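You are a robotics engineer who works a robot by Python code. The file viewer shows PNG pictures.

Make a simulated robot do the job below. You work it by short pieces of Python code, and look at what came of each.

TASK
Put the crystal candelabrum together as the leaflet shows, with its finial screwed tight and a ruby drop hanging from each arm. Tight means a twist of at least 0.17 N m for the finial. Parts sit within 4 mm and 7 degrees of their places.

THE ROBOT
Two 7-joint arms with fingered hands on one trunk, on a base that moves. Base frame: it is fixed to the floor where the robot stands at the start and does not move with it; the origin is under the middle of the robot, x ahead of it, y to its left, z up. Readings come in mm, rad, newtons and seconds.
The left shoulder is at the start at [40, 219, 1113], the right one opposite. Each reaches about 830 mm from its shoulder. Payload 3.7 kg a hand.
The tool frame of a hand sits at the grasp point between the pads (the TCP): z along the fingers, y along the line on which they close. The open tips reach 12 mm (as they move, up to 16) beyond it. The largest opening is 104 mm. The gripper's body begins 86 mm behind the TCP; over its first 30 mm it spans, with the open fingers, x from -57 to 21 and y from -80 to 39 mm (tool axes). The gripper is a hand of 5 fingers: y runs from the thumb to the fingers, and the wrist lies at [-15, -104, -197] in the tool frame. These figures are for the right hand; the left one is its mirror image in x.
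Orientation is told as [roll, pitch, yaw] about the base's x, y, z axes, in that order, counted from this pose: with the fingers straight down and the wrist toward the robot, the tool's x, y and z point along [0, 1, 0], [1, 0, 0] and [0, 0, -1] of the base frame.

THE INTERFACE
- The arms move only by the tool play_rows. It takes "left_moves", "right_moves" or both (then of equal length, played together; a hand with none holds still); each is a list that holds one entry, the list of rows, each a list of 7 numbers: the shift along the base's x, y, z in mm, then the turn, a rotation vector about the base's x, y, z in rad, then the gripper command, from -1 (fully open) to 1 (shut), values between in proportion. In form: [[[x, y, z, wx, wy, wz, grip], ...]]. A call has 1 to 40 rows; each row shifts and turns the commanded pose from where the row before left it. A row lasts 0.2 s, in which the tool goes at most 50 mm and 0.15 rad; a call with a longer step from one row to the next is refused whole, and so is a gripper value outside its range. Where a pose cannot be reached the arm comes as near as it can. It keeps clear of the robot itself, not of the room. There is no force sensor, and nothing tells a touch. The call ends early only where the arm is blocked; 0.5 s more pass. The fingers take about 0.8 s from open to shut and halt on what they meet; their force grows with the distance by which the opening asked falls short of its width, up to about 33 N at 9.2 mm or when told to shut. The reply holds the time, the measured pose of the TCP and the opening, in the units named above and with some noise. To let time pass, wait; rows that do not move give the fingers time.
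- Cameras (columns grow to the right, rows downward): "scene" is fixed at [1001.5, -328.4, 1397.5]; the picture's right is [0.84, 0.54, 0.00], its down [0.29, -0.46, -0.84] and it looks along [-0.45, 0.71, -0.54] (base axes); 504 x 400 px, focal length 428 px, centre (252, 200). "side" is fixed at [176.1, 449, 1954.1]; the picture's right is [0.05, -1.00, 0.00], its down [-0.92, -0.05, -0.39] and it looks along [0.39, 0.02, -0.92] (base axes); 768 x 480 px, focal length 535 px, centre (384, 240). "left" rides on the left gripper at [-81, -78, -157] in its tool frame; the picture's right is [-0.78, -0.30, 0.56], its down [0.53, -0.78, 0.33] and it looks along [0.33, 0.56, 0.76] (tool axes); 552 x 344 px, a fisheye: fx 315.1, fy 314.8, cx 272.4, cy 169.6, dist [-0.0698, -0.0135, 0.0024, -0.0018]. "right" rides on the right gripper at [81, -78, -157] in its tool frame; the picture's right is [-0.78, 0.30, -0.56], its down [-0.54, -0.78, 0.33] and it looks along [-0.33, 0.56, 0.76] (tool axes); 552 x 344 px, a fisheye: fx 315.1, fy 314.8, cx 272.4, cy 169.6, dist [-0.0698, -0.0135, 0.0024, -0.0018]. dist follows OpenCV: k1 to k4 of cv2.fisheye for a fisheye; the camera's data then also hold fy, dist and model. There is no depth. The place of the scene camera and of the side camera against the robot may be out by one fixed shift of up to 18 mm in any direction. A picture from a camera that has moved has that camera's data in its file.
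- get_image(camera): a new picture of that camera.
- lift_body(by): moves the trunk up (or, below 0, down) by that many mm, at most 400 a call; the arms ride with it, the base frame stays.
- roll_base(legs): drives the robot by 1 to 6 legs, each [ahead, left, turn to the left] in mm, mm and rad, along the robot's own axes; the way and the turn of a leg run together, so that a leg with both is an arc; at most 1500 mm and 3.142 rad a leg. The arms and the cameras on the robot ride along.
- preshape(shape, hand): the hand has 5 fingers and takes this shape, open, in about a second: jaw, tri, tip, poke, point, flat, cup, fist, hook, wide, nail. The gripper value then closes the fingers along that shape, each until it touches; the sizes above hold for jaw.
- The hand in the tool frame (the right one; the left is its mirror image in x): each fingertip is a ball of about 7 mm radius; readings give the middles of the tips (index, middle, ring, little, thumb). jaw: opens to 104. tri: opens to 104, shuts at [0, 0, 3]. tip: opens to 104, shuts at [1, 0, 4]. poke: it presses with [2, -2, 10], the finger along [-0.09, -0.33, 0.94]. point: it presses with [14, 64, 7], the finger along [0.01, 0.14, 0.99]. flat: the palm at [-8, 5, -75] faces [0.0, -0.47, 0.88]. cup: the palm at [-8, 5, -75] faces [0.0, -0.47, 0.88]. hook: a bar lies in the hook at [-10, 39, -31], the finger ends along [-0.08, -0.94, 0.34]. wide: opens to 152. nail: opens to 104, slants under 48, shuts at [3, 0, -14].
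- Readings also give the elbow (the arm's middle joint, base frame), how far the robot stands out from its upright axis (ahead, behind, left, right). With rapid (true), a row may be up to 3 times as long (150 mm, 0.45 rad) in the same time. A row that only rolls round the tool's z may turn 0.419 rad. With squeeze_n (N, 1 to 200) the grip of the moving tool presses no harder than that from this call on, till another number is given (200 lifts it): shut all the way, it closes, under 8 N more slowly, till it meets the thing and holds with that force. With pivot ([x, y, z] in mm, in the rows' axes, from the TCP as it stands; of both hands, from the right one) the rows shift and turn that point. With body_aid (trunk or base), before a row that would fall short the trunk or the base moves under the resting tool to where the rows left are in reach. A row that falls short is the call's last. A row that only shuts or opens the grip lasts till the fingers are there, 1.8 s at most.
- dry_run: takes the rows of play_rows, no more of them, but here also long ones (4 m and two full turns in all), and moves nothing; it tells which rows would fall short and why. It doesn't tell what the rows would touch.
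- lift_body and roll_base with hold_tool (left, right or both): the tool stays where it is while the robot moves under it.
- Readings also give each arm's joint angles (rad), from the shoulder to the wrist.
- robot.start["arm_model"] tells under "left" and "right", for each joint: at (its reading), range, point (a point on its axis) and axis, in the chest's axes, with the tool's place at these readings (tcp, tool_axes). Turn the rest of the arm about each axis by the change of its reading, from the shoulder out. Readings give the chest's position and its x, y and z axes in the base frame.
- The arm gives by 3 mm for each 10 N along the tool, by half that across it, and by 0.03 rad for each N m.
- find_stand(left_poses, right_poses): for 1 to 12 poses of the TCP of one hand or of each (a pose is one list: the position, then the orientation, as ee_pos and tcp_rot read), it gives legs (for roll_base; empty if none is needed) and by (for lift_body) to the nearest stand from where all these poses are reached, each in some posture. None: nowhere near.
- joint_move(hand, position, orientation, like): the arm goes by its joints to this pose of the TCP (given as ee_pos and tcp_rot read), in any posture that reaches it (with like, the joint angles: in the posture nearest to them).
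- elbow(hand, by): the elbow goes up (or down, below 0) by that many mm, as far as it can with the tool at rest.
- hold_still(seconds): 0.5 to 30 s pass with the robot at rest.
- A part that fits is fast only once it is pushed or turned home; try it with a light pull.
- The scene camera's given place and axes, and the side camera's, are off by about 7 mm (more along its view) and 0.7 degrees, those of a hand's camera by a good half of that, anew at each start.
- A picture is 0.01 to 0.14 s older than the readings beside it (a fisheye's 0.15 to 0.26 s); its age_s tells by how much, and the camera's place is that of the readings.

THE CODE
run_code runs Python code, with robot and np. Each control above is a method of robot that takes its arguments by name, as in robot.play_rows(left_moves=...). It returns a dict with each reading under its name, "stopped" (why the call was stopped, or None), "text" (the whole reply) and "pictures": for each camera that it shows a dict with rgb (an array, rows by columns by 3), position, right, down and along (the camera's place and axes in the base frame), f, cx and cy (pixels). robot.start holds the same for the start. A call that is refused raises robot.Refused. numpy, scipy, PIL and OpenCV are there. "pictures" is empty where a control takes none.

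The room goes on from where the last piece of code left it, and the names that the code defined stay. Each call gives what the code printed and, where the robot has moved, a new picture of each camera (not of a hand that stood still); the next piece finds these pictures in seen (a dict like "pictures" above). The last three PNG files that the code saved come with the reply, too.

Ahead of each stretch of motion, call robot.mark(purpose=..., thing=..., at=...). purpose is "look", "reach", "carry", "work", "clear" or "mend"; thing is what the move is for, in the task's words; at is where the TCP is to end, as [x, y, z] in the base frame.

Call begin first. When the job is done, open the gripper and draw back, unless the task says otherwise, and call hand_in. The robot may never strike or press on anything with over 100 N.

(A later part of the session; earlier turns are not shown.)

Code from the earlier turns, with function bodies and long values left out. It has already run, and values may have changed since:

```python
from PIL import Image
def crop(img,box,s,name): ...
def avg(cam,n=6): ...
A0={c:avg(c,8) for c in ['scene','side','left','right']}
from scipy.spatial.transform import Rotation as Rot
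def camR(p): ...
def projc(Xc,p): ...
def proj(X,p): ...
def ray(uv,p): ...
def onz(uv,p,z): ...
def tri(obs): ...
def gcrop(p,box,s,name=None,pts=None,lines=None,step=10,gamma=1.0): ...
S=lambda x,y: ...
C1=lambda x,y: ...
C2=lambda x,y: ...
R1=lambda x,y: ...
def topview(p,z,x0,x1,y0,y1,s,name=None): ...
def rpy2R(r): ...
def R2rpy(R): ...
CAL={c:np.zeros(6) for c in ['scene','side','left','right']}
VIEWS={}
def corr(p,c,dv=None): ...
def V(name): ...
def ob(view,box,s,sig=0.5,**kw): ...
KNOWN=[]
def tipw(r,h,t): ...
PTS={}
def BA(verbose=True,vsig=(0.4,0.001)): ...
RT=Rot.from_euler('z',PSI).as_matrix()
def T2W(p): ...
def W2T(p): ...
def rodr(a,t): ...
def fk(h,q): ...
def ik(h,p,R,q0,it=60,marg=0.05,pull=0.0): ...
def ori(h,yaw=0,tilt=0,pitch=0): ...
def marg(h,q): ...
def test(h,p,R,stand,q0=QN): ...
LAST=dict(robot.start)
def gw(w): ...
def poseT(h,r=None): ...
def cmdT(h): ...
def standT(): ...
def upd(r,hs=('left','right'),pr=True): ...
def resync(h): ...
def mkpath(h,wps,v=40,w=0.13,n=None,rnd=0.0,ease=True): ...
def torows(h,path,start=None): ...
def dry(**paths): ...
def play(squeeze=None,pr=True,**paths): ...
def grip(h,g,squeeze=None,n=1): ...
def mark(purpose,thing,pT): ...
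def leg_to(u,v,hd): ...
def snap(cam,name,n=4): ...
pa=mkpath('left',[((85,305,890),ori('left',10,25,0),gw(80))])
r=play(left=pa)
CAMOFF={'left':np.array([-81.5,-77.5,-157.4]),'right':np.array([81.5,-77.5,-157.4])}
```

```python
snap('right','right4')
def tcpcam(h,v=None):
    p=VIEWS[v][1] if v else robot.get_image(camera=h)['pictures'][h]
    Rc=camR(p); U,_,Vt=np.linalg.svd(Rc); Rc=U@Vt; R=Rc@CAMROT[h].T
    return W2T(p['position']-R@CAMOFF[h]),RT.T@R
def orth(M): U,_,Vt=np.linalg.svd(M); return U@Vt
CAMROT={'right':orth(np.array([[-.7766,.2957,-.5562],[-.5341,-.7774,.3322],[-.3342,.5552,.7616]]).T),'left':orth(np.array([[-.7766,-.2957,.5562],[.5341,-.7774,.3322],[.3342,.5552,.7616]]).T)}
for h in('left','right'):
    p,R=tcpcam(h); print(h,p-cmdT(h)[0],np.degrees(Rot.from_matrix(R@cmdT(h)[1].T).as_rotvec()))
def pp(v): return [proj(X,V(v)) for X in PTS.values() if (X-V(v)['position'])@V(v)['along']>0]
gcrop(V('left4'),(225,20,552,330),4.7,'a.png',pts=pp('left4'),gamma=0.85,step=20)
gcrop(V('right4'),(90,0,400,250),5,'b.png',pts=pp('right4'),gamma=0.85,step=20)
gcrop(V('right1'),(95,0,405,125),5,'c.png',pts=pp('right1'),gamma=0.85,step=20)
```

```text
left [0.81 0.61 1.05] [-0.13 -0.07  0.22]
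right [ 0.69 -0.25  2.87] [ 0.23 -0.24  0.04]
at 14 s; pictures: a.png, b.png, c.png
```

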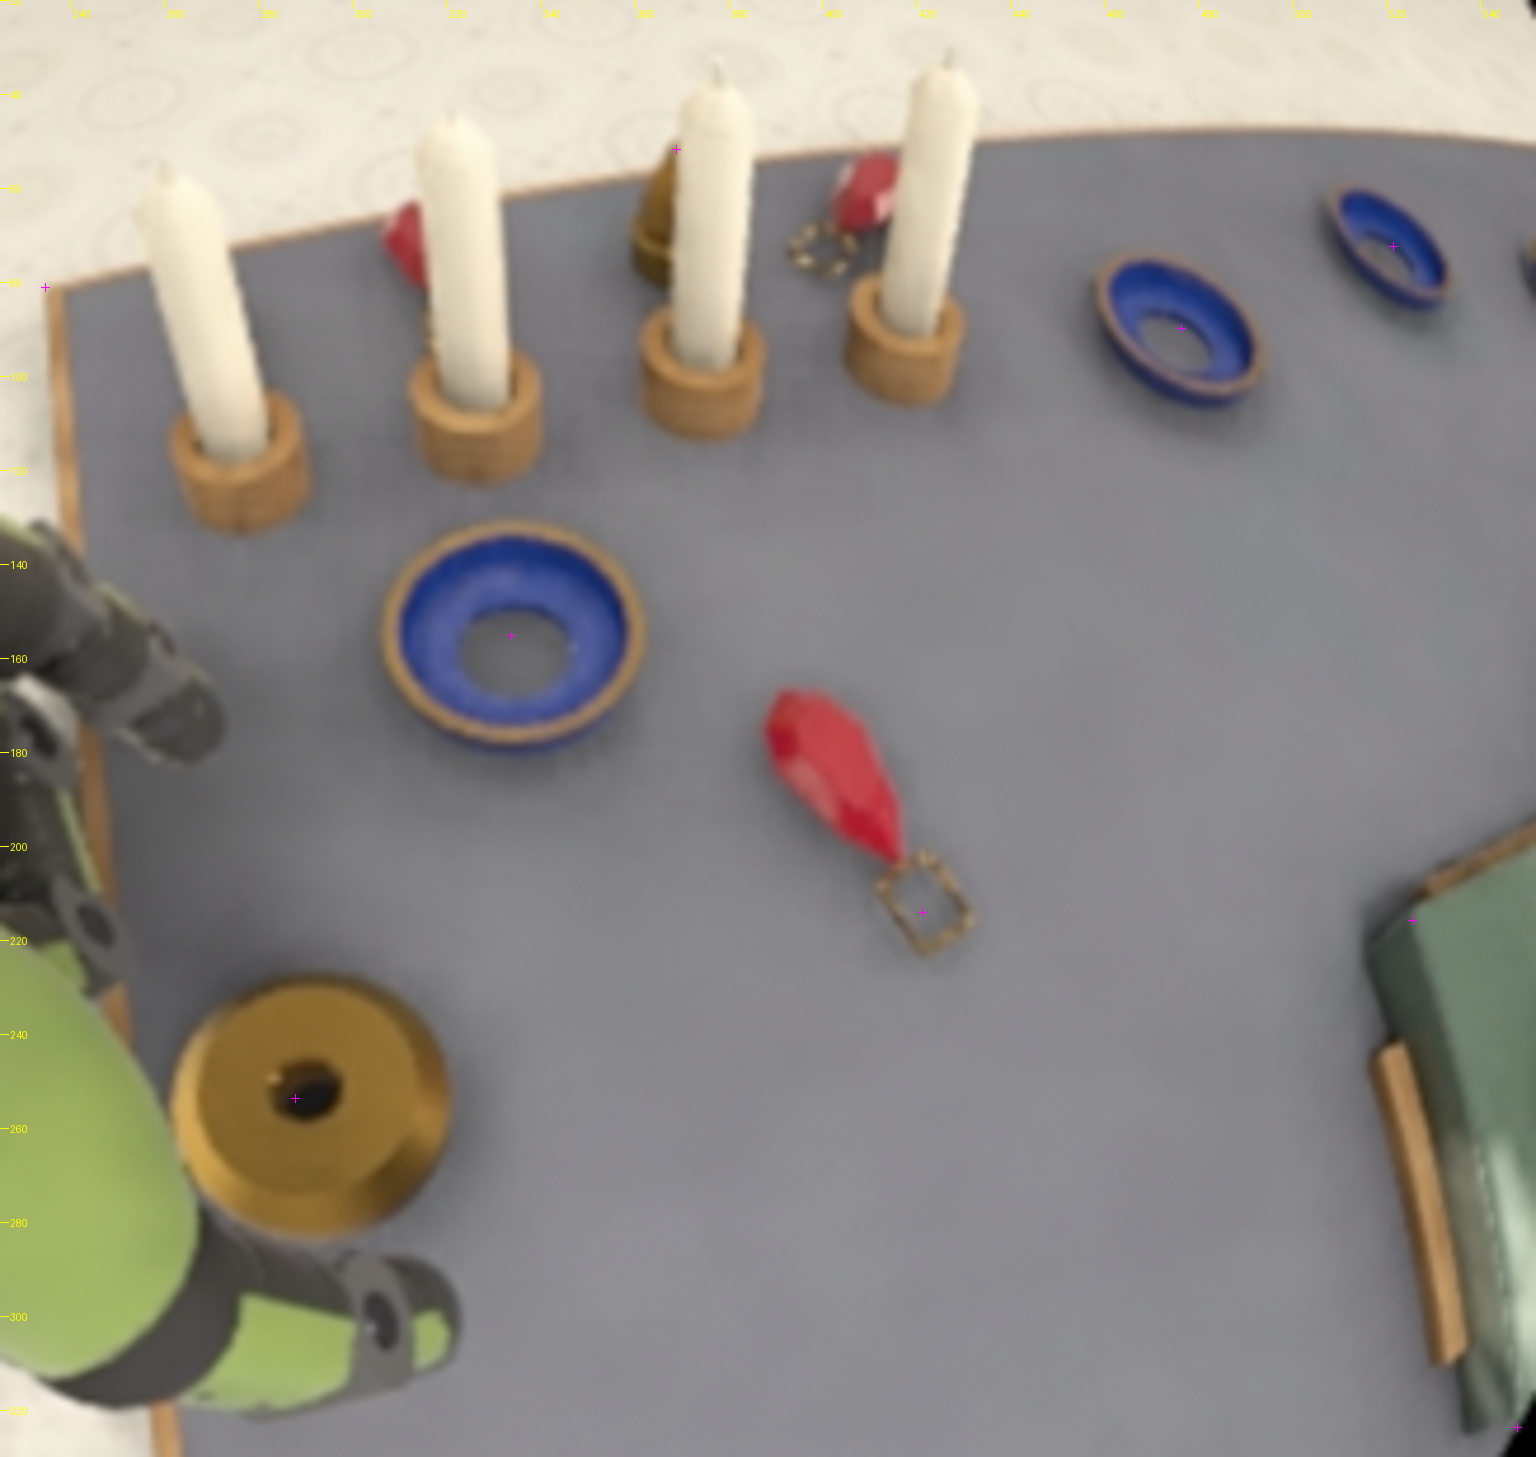

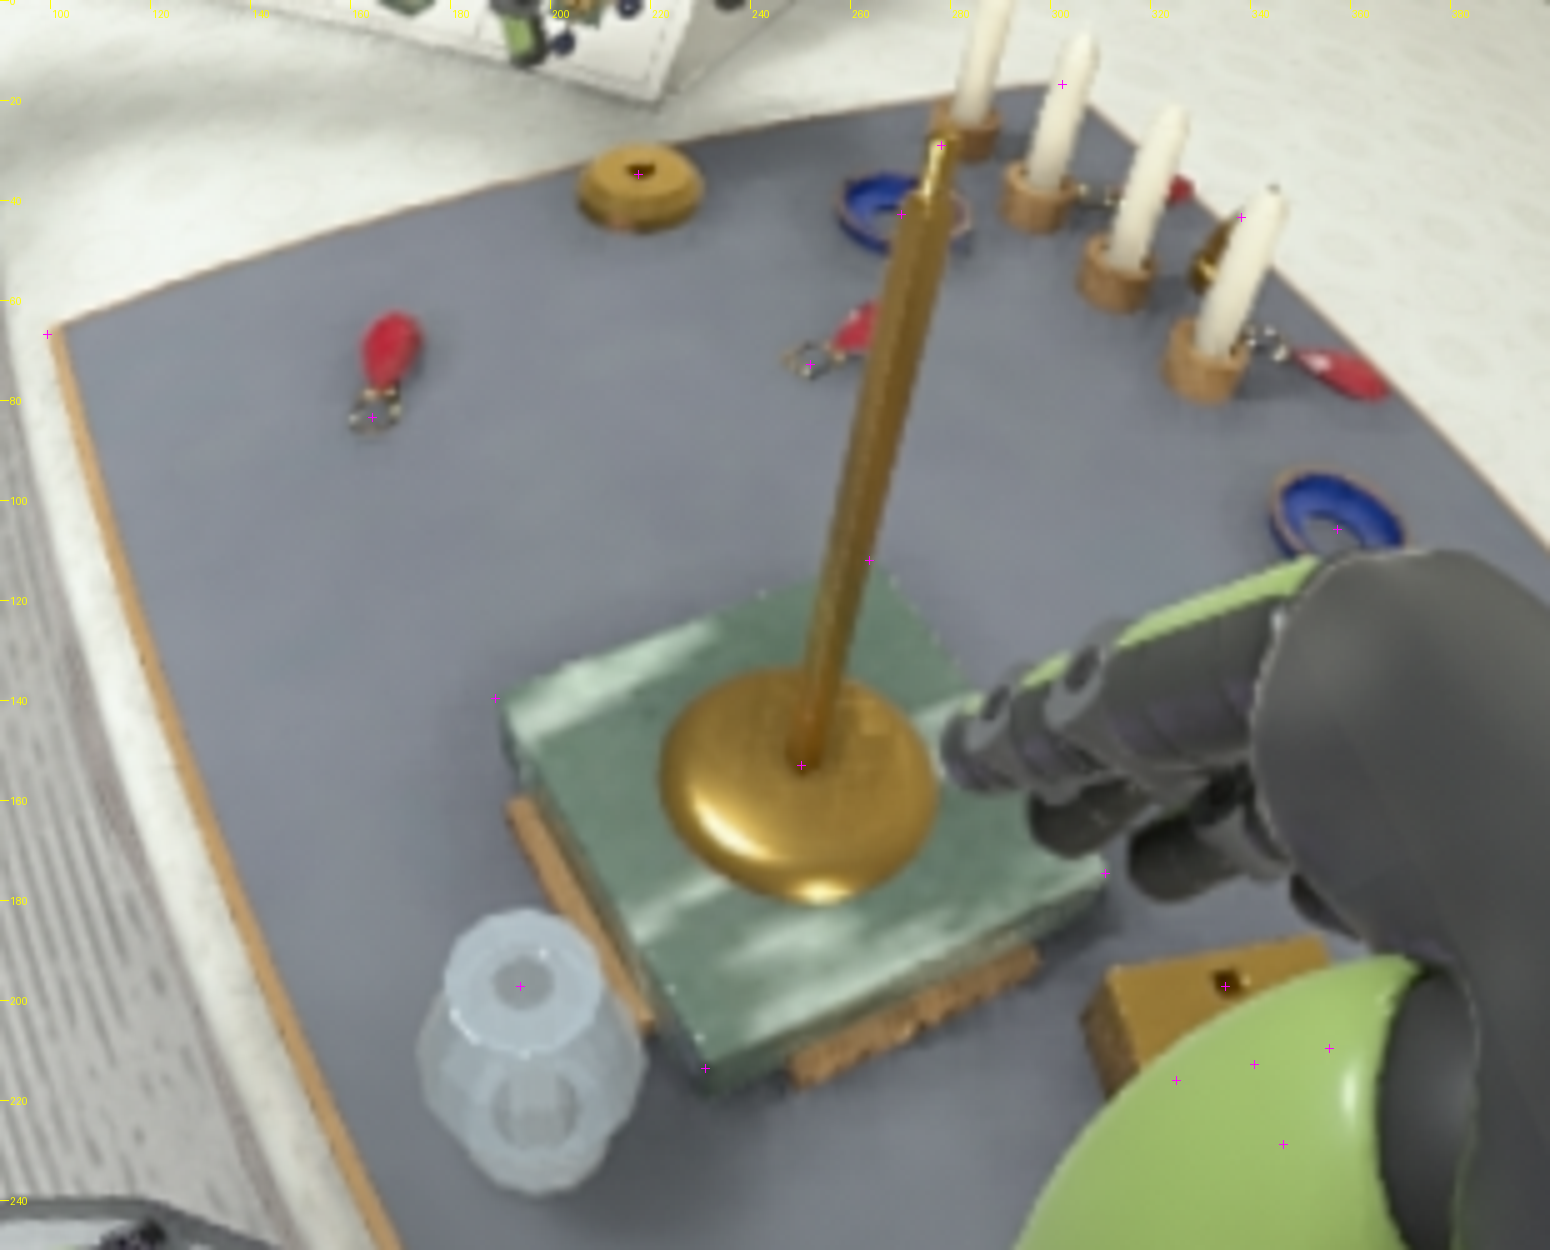

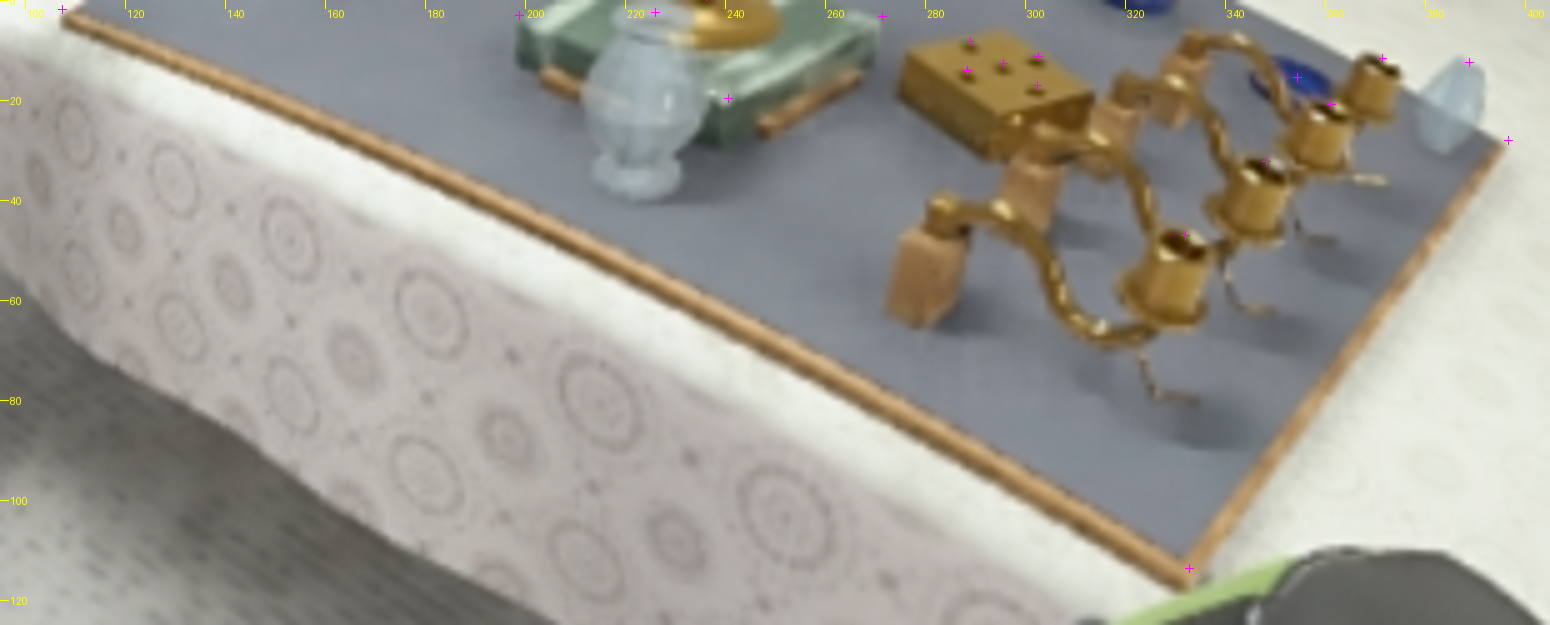

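```python
ob('left4',(225,20),4.7,collar=(306,1090),dish4=(514,630),dish3=(1180,326),dish2=(1390,246),ring2=(925,904),matBL=(46,288),mBL=(1412,908),ring3=(823,249),
   ctop1=(168,176),ctop2=(453,118),ctop3=(717,86),ctop4=(947,68))
ob('right4',(90,0),5,collar=(642,170),dish4=(904,210),ring1=(375,411),ring2=(808,359),matFL=(50,326),rodtop=(943,140),rodfoot=(806,760),vasetop=(523,982),hubL=(1227,982),mFL=(497,694),mBR=(1106,866),mFR=(707,1062),ctop2=(1085,36),ctop3=(1177,108),ctop4=(1272,195),ring3=(1265,342))
ob('right1',(95,0),5,matFL=(62,14),matFR=(1185,577),matBR=(1505,147),cup1=(1184,245),cup2=(1264,169),cup3=(1329,111),cup4=(1379,63),hubc=(1003,70),hubF=(1036,60),hubL=(970,47),hubN=(967,76),hubR=(1036,91))
ob('scene0',(300,135),11,ctop1=(890,72),ctop2=(915,178),ctop3=(945,293),ctop4=(981,422),ring3=(1092,778))
sg=BA()
for n in PTS: print(n,W2T(PTS[n]),sg[n])
p,R=tcpcam('left','left4')
for t in ([0,47,3.3],[0,-47,2.7]): print((proj(T2W(p+R@t),V('left4'))-[225,20])*4.7)
p,R=tcpcam('right','right4')
for t in ([5.6,58.5,2.8],[-11,59,4],[-28.5,59.5,0.3],[0,-59,2]): print((proj(T2W(p+R@t),V('right4'))-[90,0])*5,proj(T2W(p+R@t),V('right4')))
```

```text
rms 0.49859548050205804
scene [12.82  5.7   3.39] [ 0.11  0.26 -0.55] +- [3.   2.74 3.25] [0.12 0.15 0.12]
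side [ -5.07 -11.03  -2.27] [ 0.14 -0.11 -0.65] +- [3.95 3.87 2.75] [0.18 0.18 0.12]
left [-3.04  0.06  0.93] [ 0.13 -0.05  0.26] +- [1.71 1.66 1.8 ] [0.15 0.14 0.16]
right [-0.44  3.92 -1.96] [-0.25 -0.04  0.06] +- [1.41 1.89 1.38] [0.13 0.11 0.11]
  big scene0 mBR [-0.53  1.48]
collar [ 98.35 308.76 804.77] [1.46 1.47 2.47]
crtop [ 294.43 -315.02  846.44] [2.24 2.17 2.43]
cup1 [-100.08 -289.16  876.27] [1.46 1.61 2.02]
cup2 [ -15.03 -288.89  876.24] [1.6  1.66 2.02]
cup3 [  70.07 -289.34  876.21] [1.75 1.72 2.03]
cup4 [ 155.69 -288.85  876.3 ] [1.91 1.89 2.04]
dish1 [ 250.07 -233.93  799.08] [2.09 1.94 2.2 ]
dish2 [ 278.55 -112.01  798.99] [2.07 1.73 2.19]
dish3 [250.99  23.69 799.06] [1.92 1.52 2.19]
dish4 [193.96 247.41 799.14] [1.69 1.42 2.19]
fintop [312.57 168.54 832.07] [2.12 1.93 2.61]
hubF [  89.04 -140.95  818.01] [1.66 1.52 2.12]
hubL [  73.25 -110.73  817.96] [1.52 1.39 2.12]
hubN [  43.03 -126.62  818.  ] [1.56 1.46 2.12]
hubR [  58.74 -156.82  817.99] [1.61 1.52 2.12]
hubc [  65.86 -133.83  817.96] [1.61 1.51 2.12]
mBL [ 64.47  64.44 815.71] [1.51 1.33 2.17]
mBR [ 64.86 -63.56 815.78] [1.49 1.38 2.18]
mFL [-64.31  64.1  815.63] [1.17 1.24 2.19]
mFR [-64.02 -64.58 815.7 ] [1.26 1.25 2.18]
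matBL [360.81 348.3  786.21] [2.14 1.79 2.15]
matBR [ 357.68 -351.31  786.17] [2.43 2.2  2.16]
matFL [-157.98  349.06  786.28] [1.31 1.38 2.15]
matFR [-159.14 -349.18  786.24] [1.47 1.73 2.13]
ring1 [-50.25 218.35 794.42] [1.35 1.32 2.39]
ring2 [109.66 177.49 794.59] [1.51 1.28 2.27]
rodfoot [  0.82   0.31 824.44] [1.25 1.26 2.29]
rodtop [   0.74    0.36 1026.81] [1.24 1.27 1.96]
vasetop [-106.3   -50.    872.01] [1.15 1.15 2.28]
ctop1 [260.47 299.53 888.98] [2.12 1.72 2.25]
ctop2 [260.52 239.35 889.28] [1.96 1.59 2.13]
ctop3 [260.93 179.67 888.2 ] [1.96 1.54 2.1 ]
ctop4 [261.1  119.47 887.47] [1.89 1.53 2.09]
ring3 [303.38 124.67 794.94] [2.04 1.57 2.3 ]
[172.31 707.88]
[ 391.49 1310.9 ]
[987.57 726.02] [287.51 145.2 ]
[1069.21  789.5 ] [303.84 157.9 ]
[1170.9   841.74] [324.18 168.35]
[ 740.87 1535.87] [238.17 307.17]
at 14 s; pictures: none, as the robot has not moved
```

```python
def tile(ims,name,cols=2):
    w=max(i.width for i in ims); h=max(i.height for i in ims); rows=-(-len(ims)//cols)
    o=Image.new('RGB',(w*cols,h*rows))
    for k,i in enumerate(ims): o.paste(i,((k%cols)*w,(k//cols)*h))
    o.save(name)
def camT(h): 
    "calibrated camera as seen in the tool frame"
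    p=dict(A0[h]); p['position']=CAMOFF[h]; p['right'],p['down'],p['along']=CAMROT[h].T; return corr(p,CAL[h])
def sphere(c,r,p):
    c=np.array(c,float); d=c-p['position']; d/=np.linalg.norm(d); a=np.cross(d,[0.3,0.2,1]); a/=np.linalg.norm(a); b=np.cross(d,a)
    return proj(np.array([c+r*(np.cos(t)*a+np.sin(t)*b) for t in np.linspace(0,2*np.pi,30)]),p)
ims=[]
for h,v,m,bx in(('left','left0',-1,((235,135,285,185),(285,294,335,344))),('right','right0',1,((270,130,320,180),(215,290,265,340)))):
    L=[sphere([t[0]*m,t[1],t[2]],7,camT(h)) for t in([6,58.3,2.8],[-11,58.8,4],[0,-59,2])]
    for b in bx: ims.append(gcrop(V(v),b,14,lines=L,gamma=0.7))
tile(ims,'a.png')
```

```text
at 14 s; pictures: a.png
```

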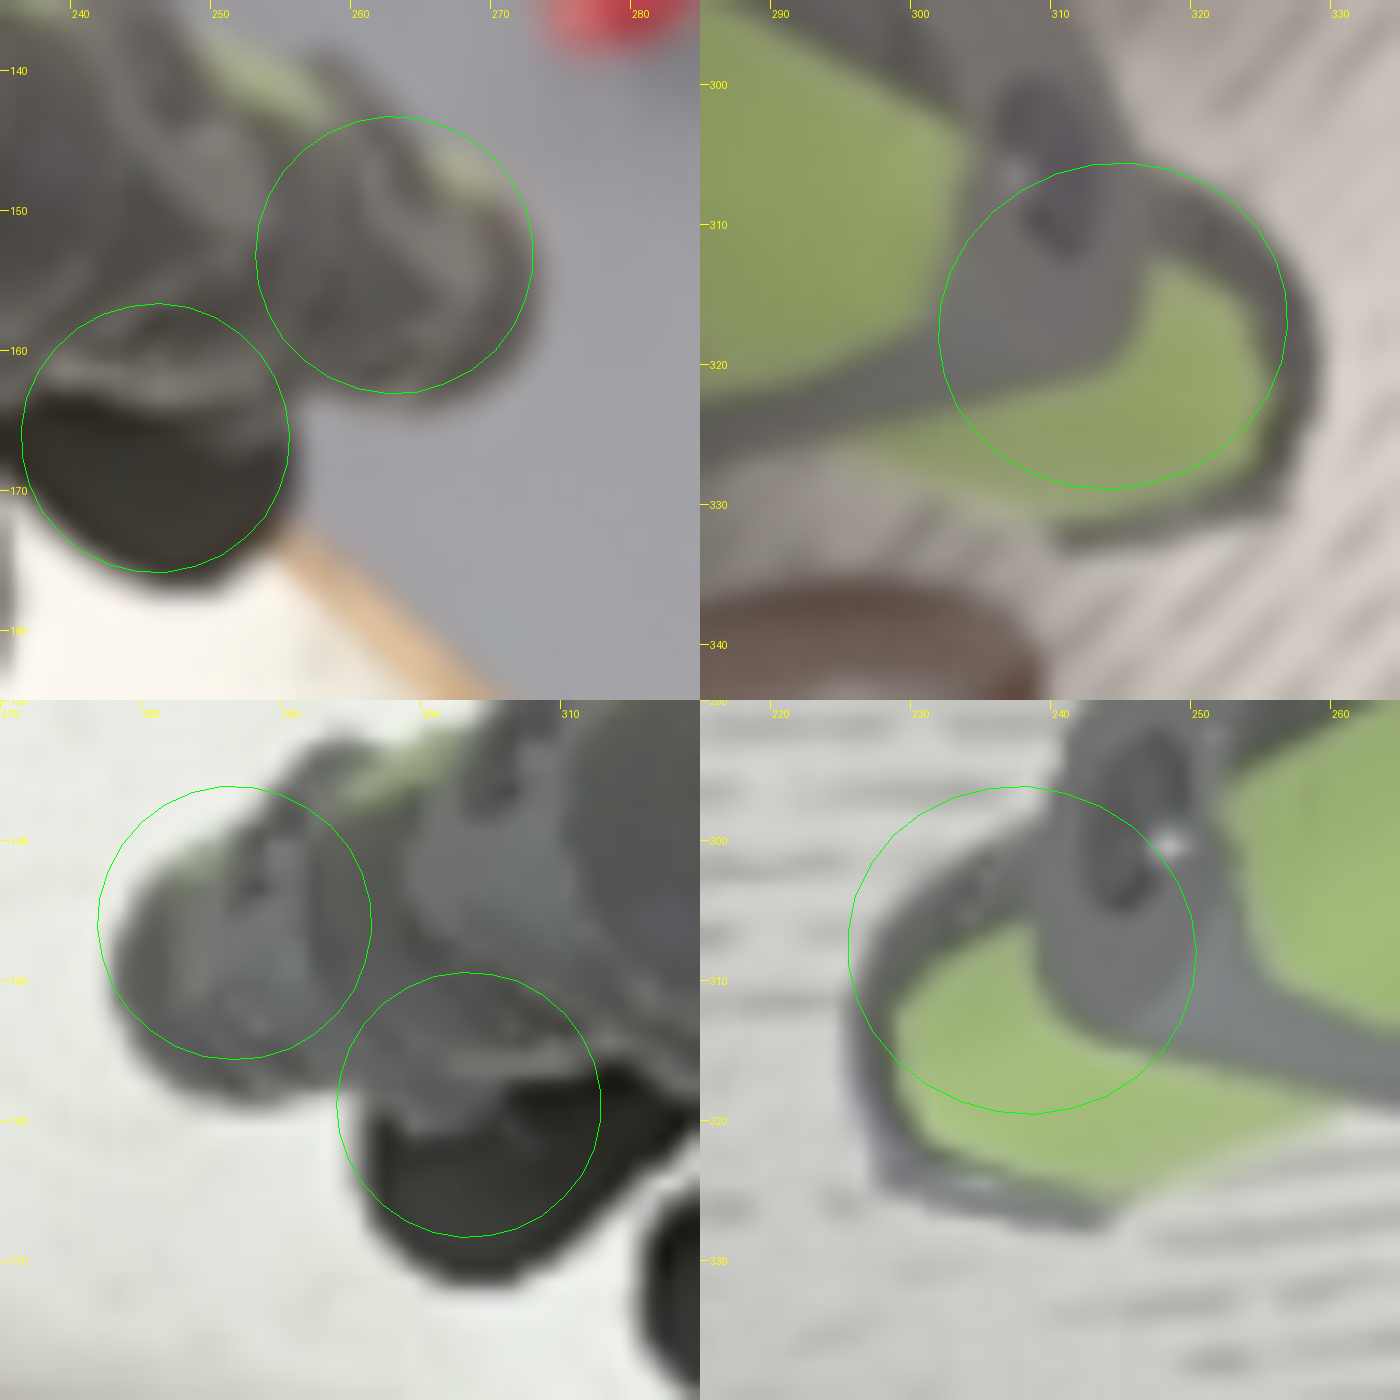

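```python
KNOWN.clear()
for h,v,m,uvs in(('left','left0',-1,[(264.1,155.0),(247.1,167.7),(317,319.7)]),('right','right0',1,[(287.8,149.4),(304.7,162.2),(237.7,313.1)])):
    p,R=tcpcam(h,v)
    for t,uv in zip(([6,58.3,2.8],[-11,58.8,4],[0,-59,2]),uvs): KNOWN.append((v,T2W(p+R@[t[0]*m,t[1],t[2]]),np.array(uv),1.0))
sg=BA()
for n in PTS: print(n,W2T(PTS[n]),sg[n])
def circ(c,r,v,n=48,R=np.eye(3)):
    t=np.linspace(0,2*np.pi,n+1); return proj(T2W(np.array(c,float)+np.stack([r*np.cos(t),r*np.sin(t),0*t],1)@R.T),V(v) if isinstance(v,str) else v)
def pT(X,v): return proj(T2W(X),V(v) if isinstance(v,str) else v)
def box_at(X,v,r):
    u=pT(X,v); return (int(u[0]-r),int(u[1]-r),int(u[0]-r)+2*r,int(u[1]-r)+2*r)
def PT_(n): return W2T(PTS[n])
c=PT_('collar'); zm=PT_('matFL')[2]
ims=[]
for v,r in(('left4',40),('right4',20),('scene0',16),('side0',16)):
    L=[circ(c,6.3,v),circ(c,20,v),circ(c-[0,0,7],26,v),circ([c[0],c[1],zm],26,v)]
    ims.append(gcrop(V(v),box_at(c-[0,0,8],v,r),320/r,lines=L,gamma=0.8))
tile(ims,'a.png')
```

```text
rms 0.5184710140813101
scene [15.29  4.26  5.4 ] [ 0.11  0.19 -0.58] +- [2.35 2.13 2.43] [0.12 0.13 0.11]
side [ -5.72 -11.98  -0.6 ] [ 0.14 -0.14 -0.72] +- [3.91 3.72 2.04] [0.17 0.18 0.09]
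left [-3.93 -1.34  1.29] [ 0.04 -0.06  0.22] +- [0.7  0.72 1.1 ] [0.12 0.12 0.13]
right [-0.03  1.61 -1.14] [-0.22 -0.09 -0.02] +- [0.67 0.76 0.99] [0.13 0.1  0.08]
  big scene0 mBR [-0.53  1.46]
  known left0 [ 0.54 -0.3 ]
  known left0 [0.37 0.06]
  known left0 [-0.79 -0.42]
  known right0 [-0.45 -0.11]
  known right0 [-0.54  0.06]
  known right0 [ 0.51 -0.93]
collar [ 99.06 309.34 805.81] [0.94 0.99 1.78]
crtop [ 295.36 -312.97  847.49] [1.65 1.44 1.76]
cup1 [ -98.37 -287.71  877.33] [1.01 0.79 1.15]
cup2 [ -13.53 -287.3   877.29] [1.14 0.85 1.16]
cup3 [  71.38 -287.61  877.26] [1.26 0.92 1.16]
cup4 [ 156.85 -287.05  877.36] [1.4  1.17 1.18]
dish1 [ 251.   -232.07  800.13] [1.53 1.29 1.34]
dish2 [ 279.24 -110.33  800.04] [1.49 1.19 1.33]
dish3 [251.56  25.06 800.11] [1.37 1.05 1.32]
dish4 [194.45 248.21 800.19] [1.1  0.97 1.33]
fintop [312.84 169.63 833.12] [1.55 1.61 1.97]
hubF [  90.12 -139.52  819.16] [1.18 0.96 1.25]
hubL [  74.33 -109.34  819.12] [1.04 0.83 1.25]
hubN [  44.19 -125.31  819.15] [1.11 0.93 1.25]
hubR [  59.91 -155.41  819.14] [1.15 0.94 1.25]
hubc [  66.98 -132.47  819.12] [1.14 0.97 1.25]
mBL [ 65.47  65.47 816.86] [1.03 0.94 1.26]
mBR [ 65.9  -62.3  816.94] [1.04 0.94 1.28]
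mFL [-63.15  64.88 816.8 ] [0.82 0.99 1.28]
mFR [-62.73 -63.42 816.86] [0.84 0.8  1.27]
matBL [360.61 348.98 787.36] [1.53 1.46 1.3 ]
matBR [ 358.53 -349.12  787.34] [1.8  1.38 1.3 ]
matFL [-157.07  349.15  787.44] [0.96 1.14 1.29]
matFR [-157.21 -347.68  787.41] [1.03 0.92 1.27]
ring1 [-49.37 218.79 795.61] [0.99 1.1  1.62]
ring2 [110.46 178.34 795.64] [1.01 0.83 1.44]
rodfoot [  1.85   1.38 825.63] [0.81 0.86 1.45]
rodtop [   1.76    1.44 1027.62] [0.79 0.88 1.08]
vasetop [-104.96  -49.1   873.3 ] [0.73 0.78 1.39]
ctop1 [260.67 300.26 889.91] [1.6  1.26 1.52]
ctop2 [260.79 240.29 890.17] [1.4  1.06 1.35]
ctop3 [261.3  180.79 889.06] [1.41 0.99 1.29]
ctop4 [261.57 120.76 888.32] [1.33 1.   1.26]
ring3 [303.7  125.91 795.94] [1.47 1.11 1.5 ]
at 14 s; pictures: a.png
```

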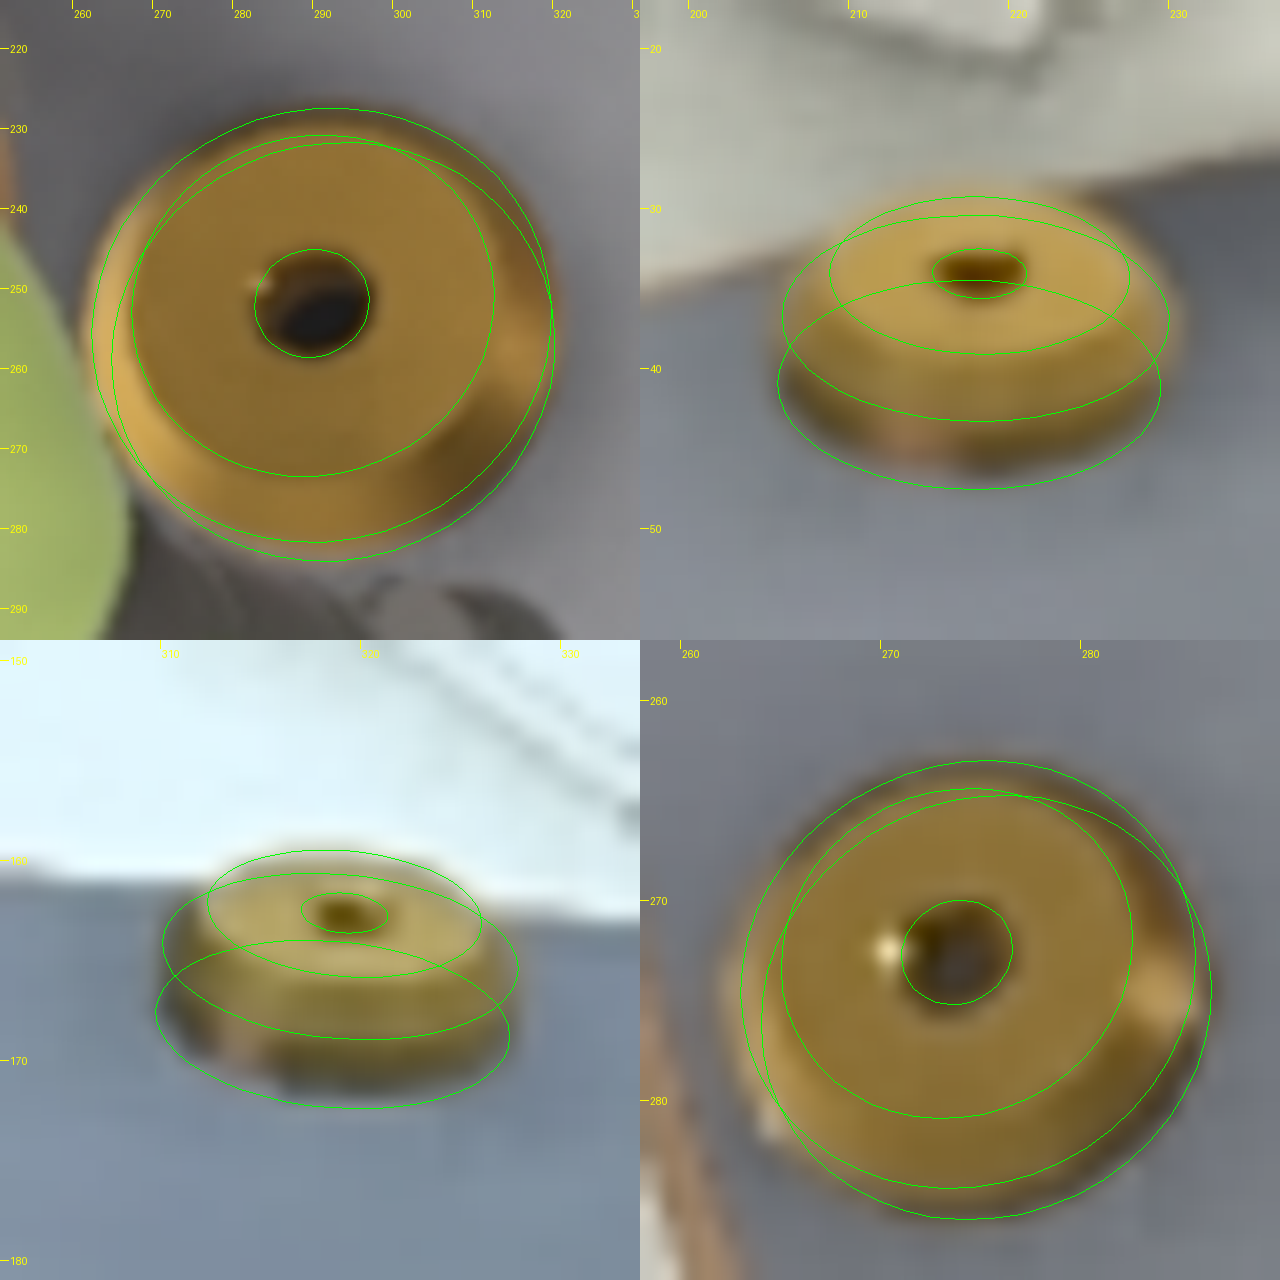

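```python
def err(h,pr=True):
    p,R=tcpcam(h); e=p-cmdT(h)[0]; er=np.degrees(Rot.from_matrix(R@cmdT(h)[1].T).as_rotvec())
    if pr: print(h,'cam-based TCP',p,'err',e,er)
    return e
Rg=ori('left',10,27,0); c=PT_('collar'); tc=np.array([c[0],c[1],797.5])-Rg@[0,0,3.2]-[0.6,0.5,0.5]
mark('reach','brass collar',tc)
pa=mkpath('left',[(tc+[0,0,35],Rg,gw(72)),(tc,Rg,gw(72))],v=22,rnd=0.6)
r=play(left=pa); err('left'); print(LAST['left_fingertips'])
snap('left','left5')
tile([gcrop(V('left5'),(200,150,400,344),4,lines=[circ(c,6.3,'left5'),circ(c,20,'left5')],gamma=0.8),gcrop(snap('scene','tmp'),(280,110,360,190),10,gamma=0.7)],'a.png')
```

```text
t=15.8 left T [ 99.47 310.47 802.2 ] d [1.27 0.2  2.35] drot [ 0.05 -0.22  0.06] w 73.6 q [ 1.23  1.22 -1.62  1.71  1.15 -0.46  1.03] elb [-269.  512. 1070.] chest 1119.4
left cam-based TCP [ 98.84 310.6  801.33] err [0.63 0.33 1.48] [ 0.05 -0.04 -0.1 ]
[[-0.1, 42.9, 4.4], [9.2, -4.3, -48.0], [24.9, -7.1, -54.9], [36.0, -8.3, -61.4], [-1.2, -44.8, 2.4]]
at 16 s; pictures: scene, right, left, side, a.png
```

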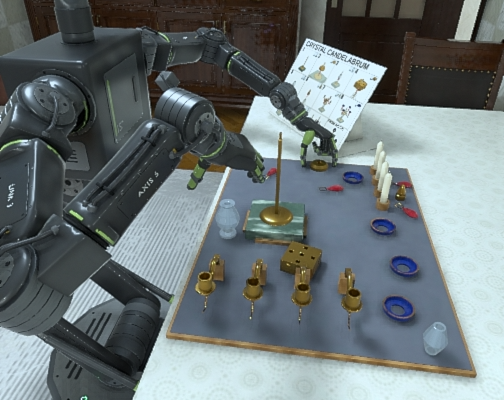

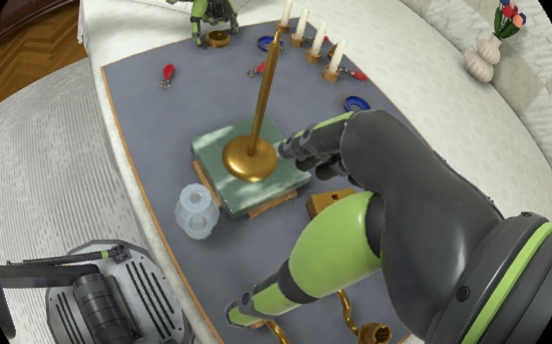

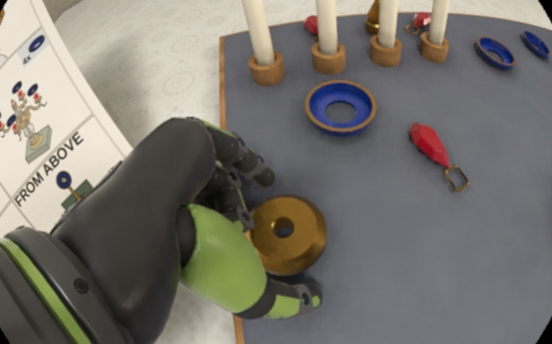

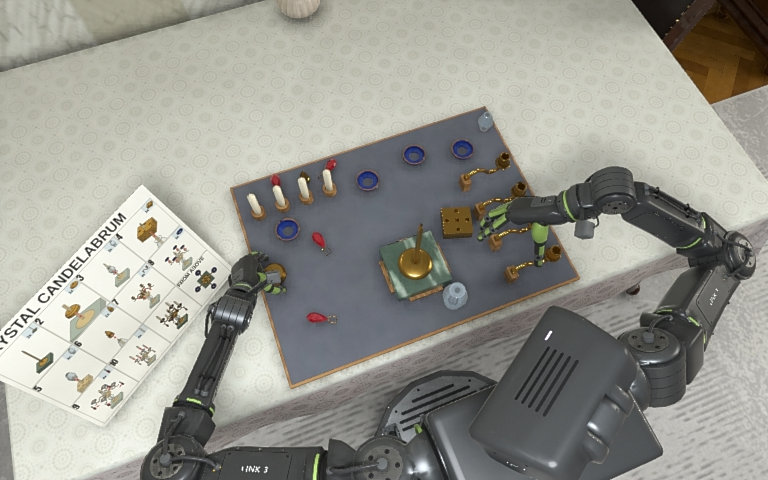

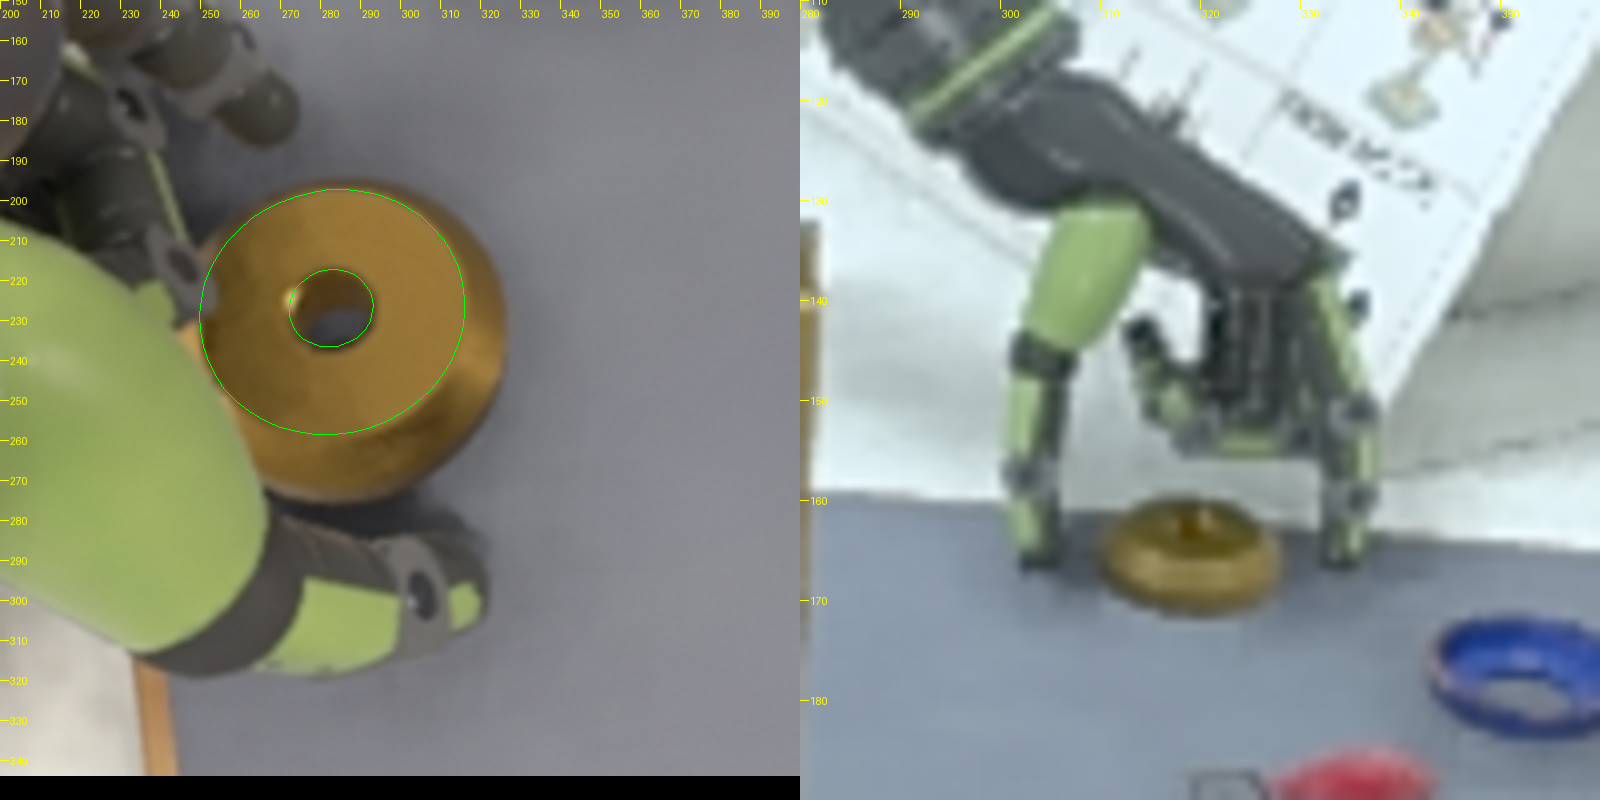

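```python
p,R=cmdT('left')
play(left=[(p-[0,0,1.8],R,gw(62))],squeeze=18,pr=False)
r=grip('left',1,squeeze=18); err('left'); print(LAST['left_fingertips'])
mark('carry','brass collar',(0,0,1048))
p,R=cmdT('left')
r=play(left=mkpath('left',[(p+[0,0,45],R)],v=20)); print(LAST['left_fingertips'])
snap('left','left6')
tile([gcrop(V('left6'),(200,150,400,344),4,gamma=0.8),gcrop(snap('scene','tmp'),(280,100,360,180),10,gamma=0.7)],'a.png')
```

```text
t=18.2 left T [ 98.36 310.21 803.2 ] d [ 0.16 -0.06  5.15] drot [-0.04 -0.01  0.01] w 57.1 q [ 1.23  1.22 -1.62  1.71  1.16 -0.46  1.02] elb [-268.  510. 1067.] chest 1118.2
left cam-based TCP [ 97.54 309.14 801.97] err [-0.66 -1.13  3.92] [-0.01 -0.09 -0.15]
[[0.6, 33.0, 3.5], [9.2, -4.3, -48.0], [24.9, -7.1, -54.9], [36.1, -7.5, -61.7], [-0.5, -38.9, 3.4]]
t=20.6 left T [100.03 309.77 841.6 ] d [ 1.83 -0.5  -1.45] drot [0.17 0.09 0.01] w 0.2 q [ 1.29  1.26 -1.58  1.77  1.23 -0.56  0.98] elb [-277.  520. 1075.] chest 1118.9
[[-1.6, 2.1, 4.3], [9.1, -3.8, -50.3], [24.9, -7.0, -57.9], [36.6, -8.2, -64.2], [1.2, -5.6, 3.3]]
at 21 s; pictures: scene, left, side, a.png
```

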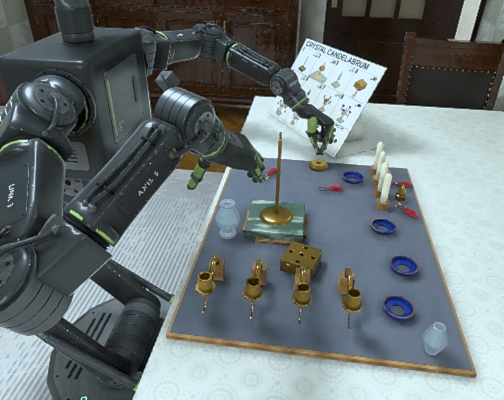

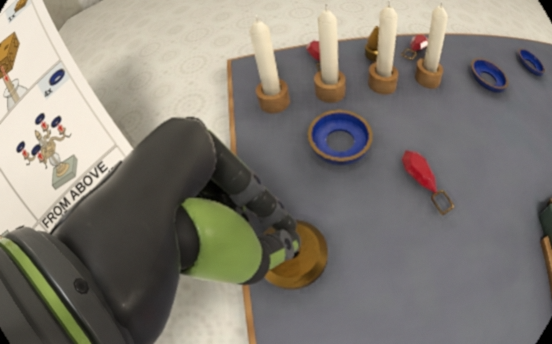

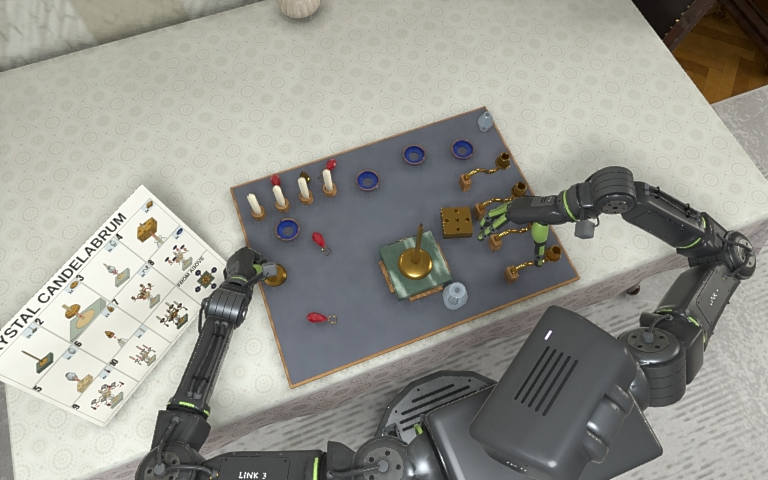

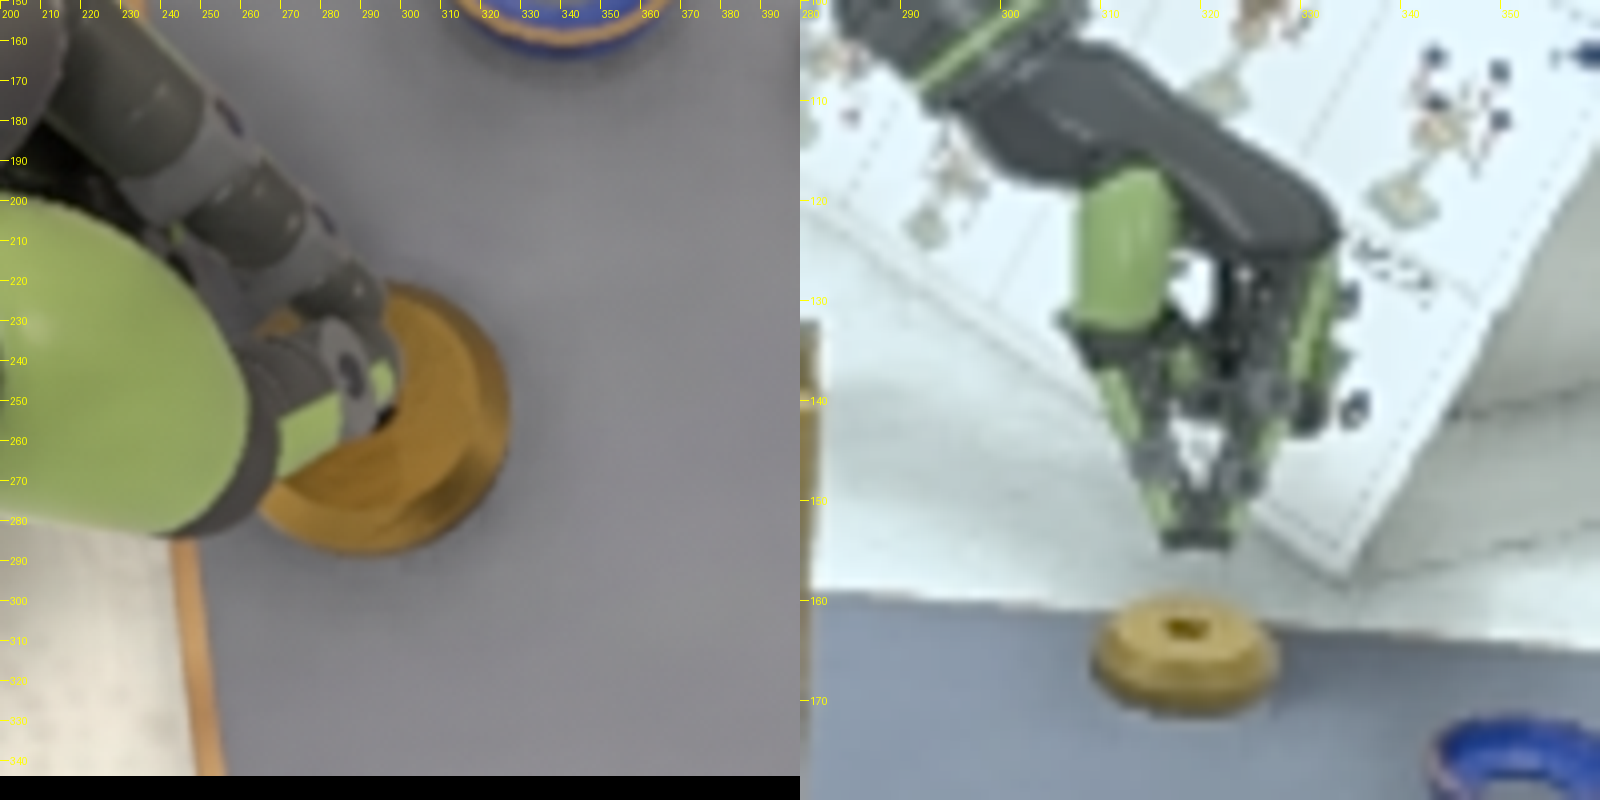

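```python
err('left')
def onzT(uv,v,z): return W2T(onz(uv,V(v) if isinstance(v,str) else v,z))
ims=[]
snap('right','right6'); snap('side','side6'); snap('scene','scene6')
c2=np.array([96.8,308.8,805.8])
for v,r in(('left6',45),('right6',20),('scene6',16),('left5',50)):
    cc=c2 if v!='left5' else c
    L=[circ(cc,6.3,v),circ(cc,20,v),circ(cc-[0,0,9],27,v)]
    ims.append(gcrop(V(v),box_at(cc-[0,0,8],v,r),320/r,lines=L,gamma=0.8))
tile(ims,'a.png')
```

```text
left cam-based TCP [ 97.82 309.94 840.94] err [-0.39 -0.33 -2.11] [0.13 0.11 0.05]
at 21 s; pictures: a.png
```

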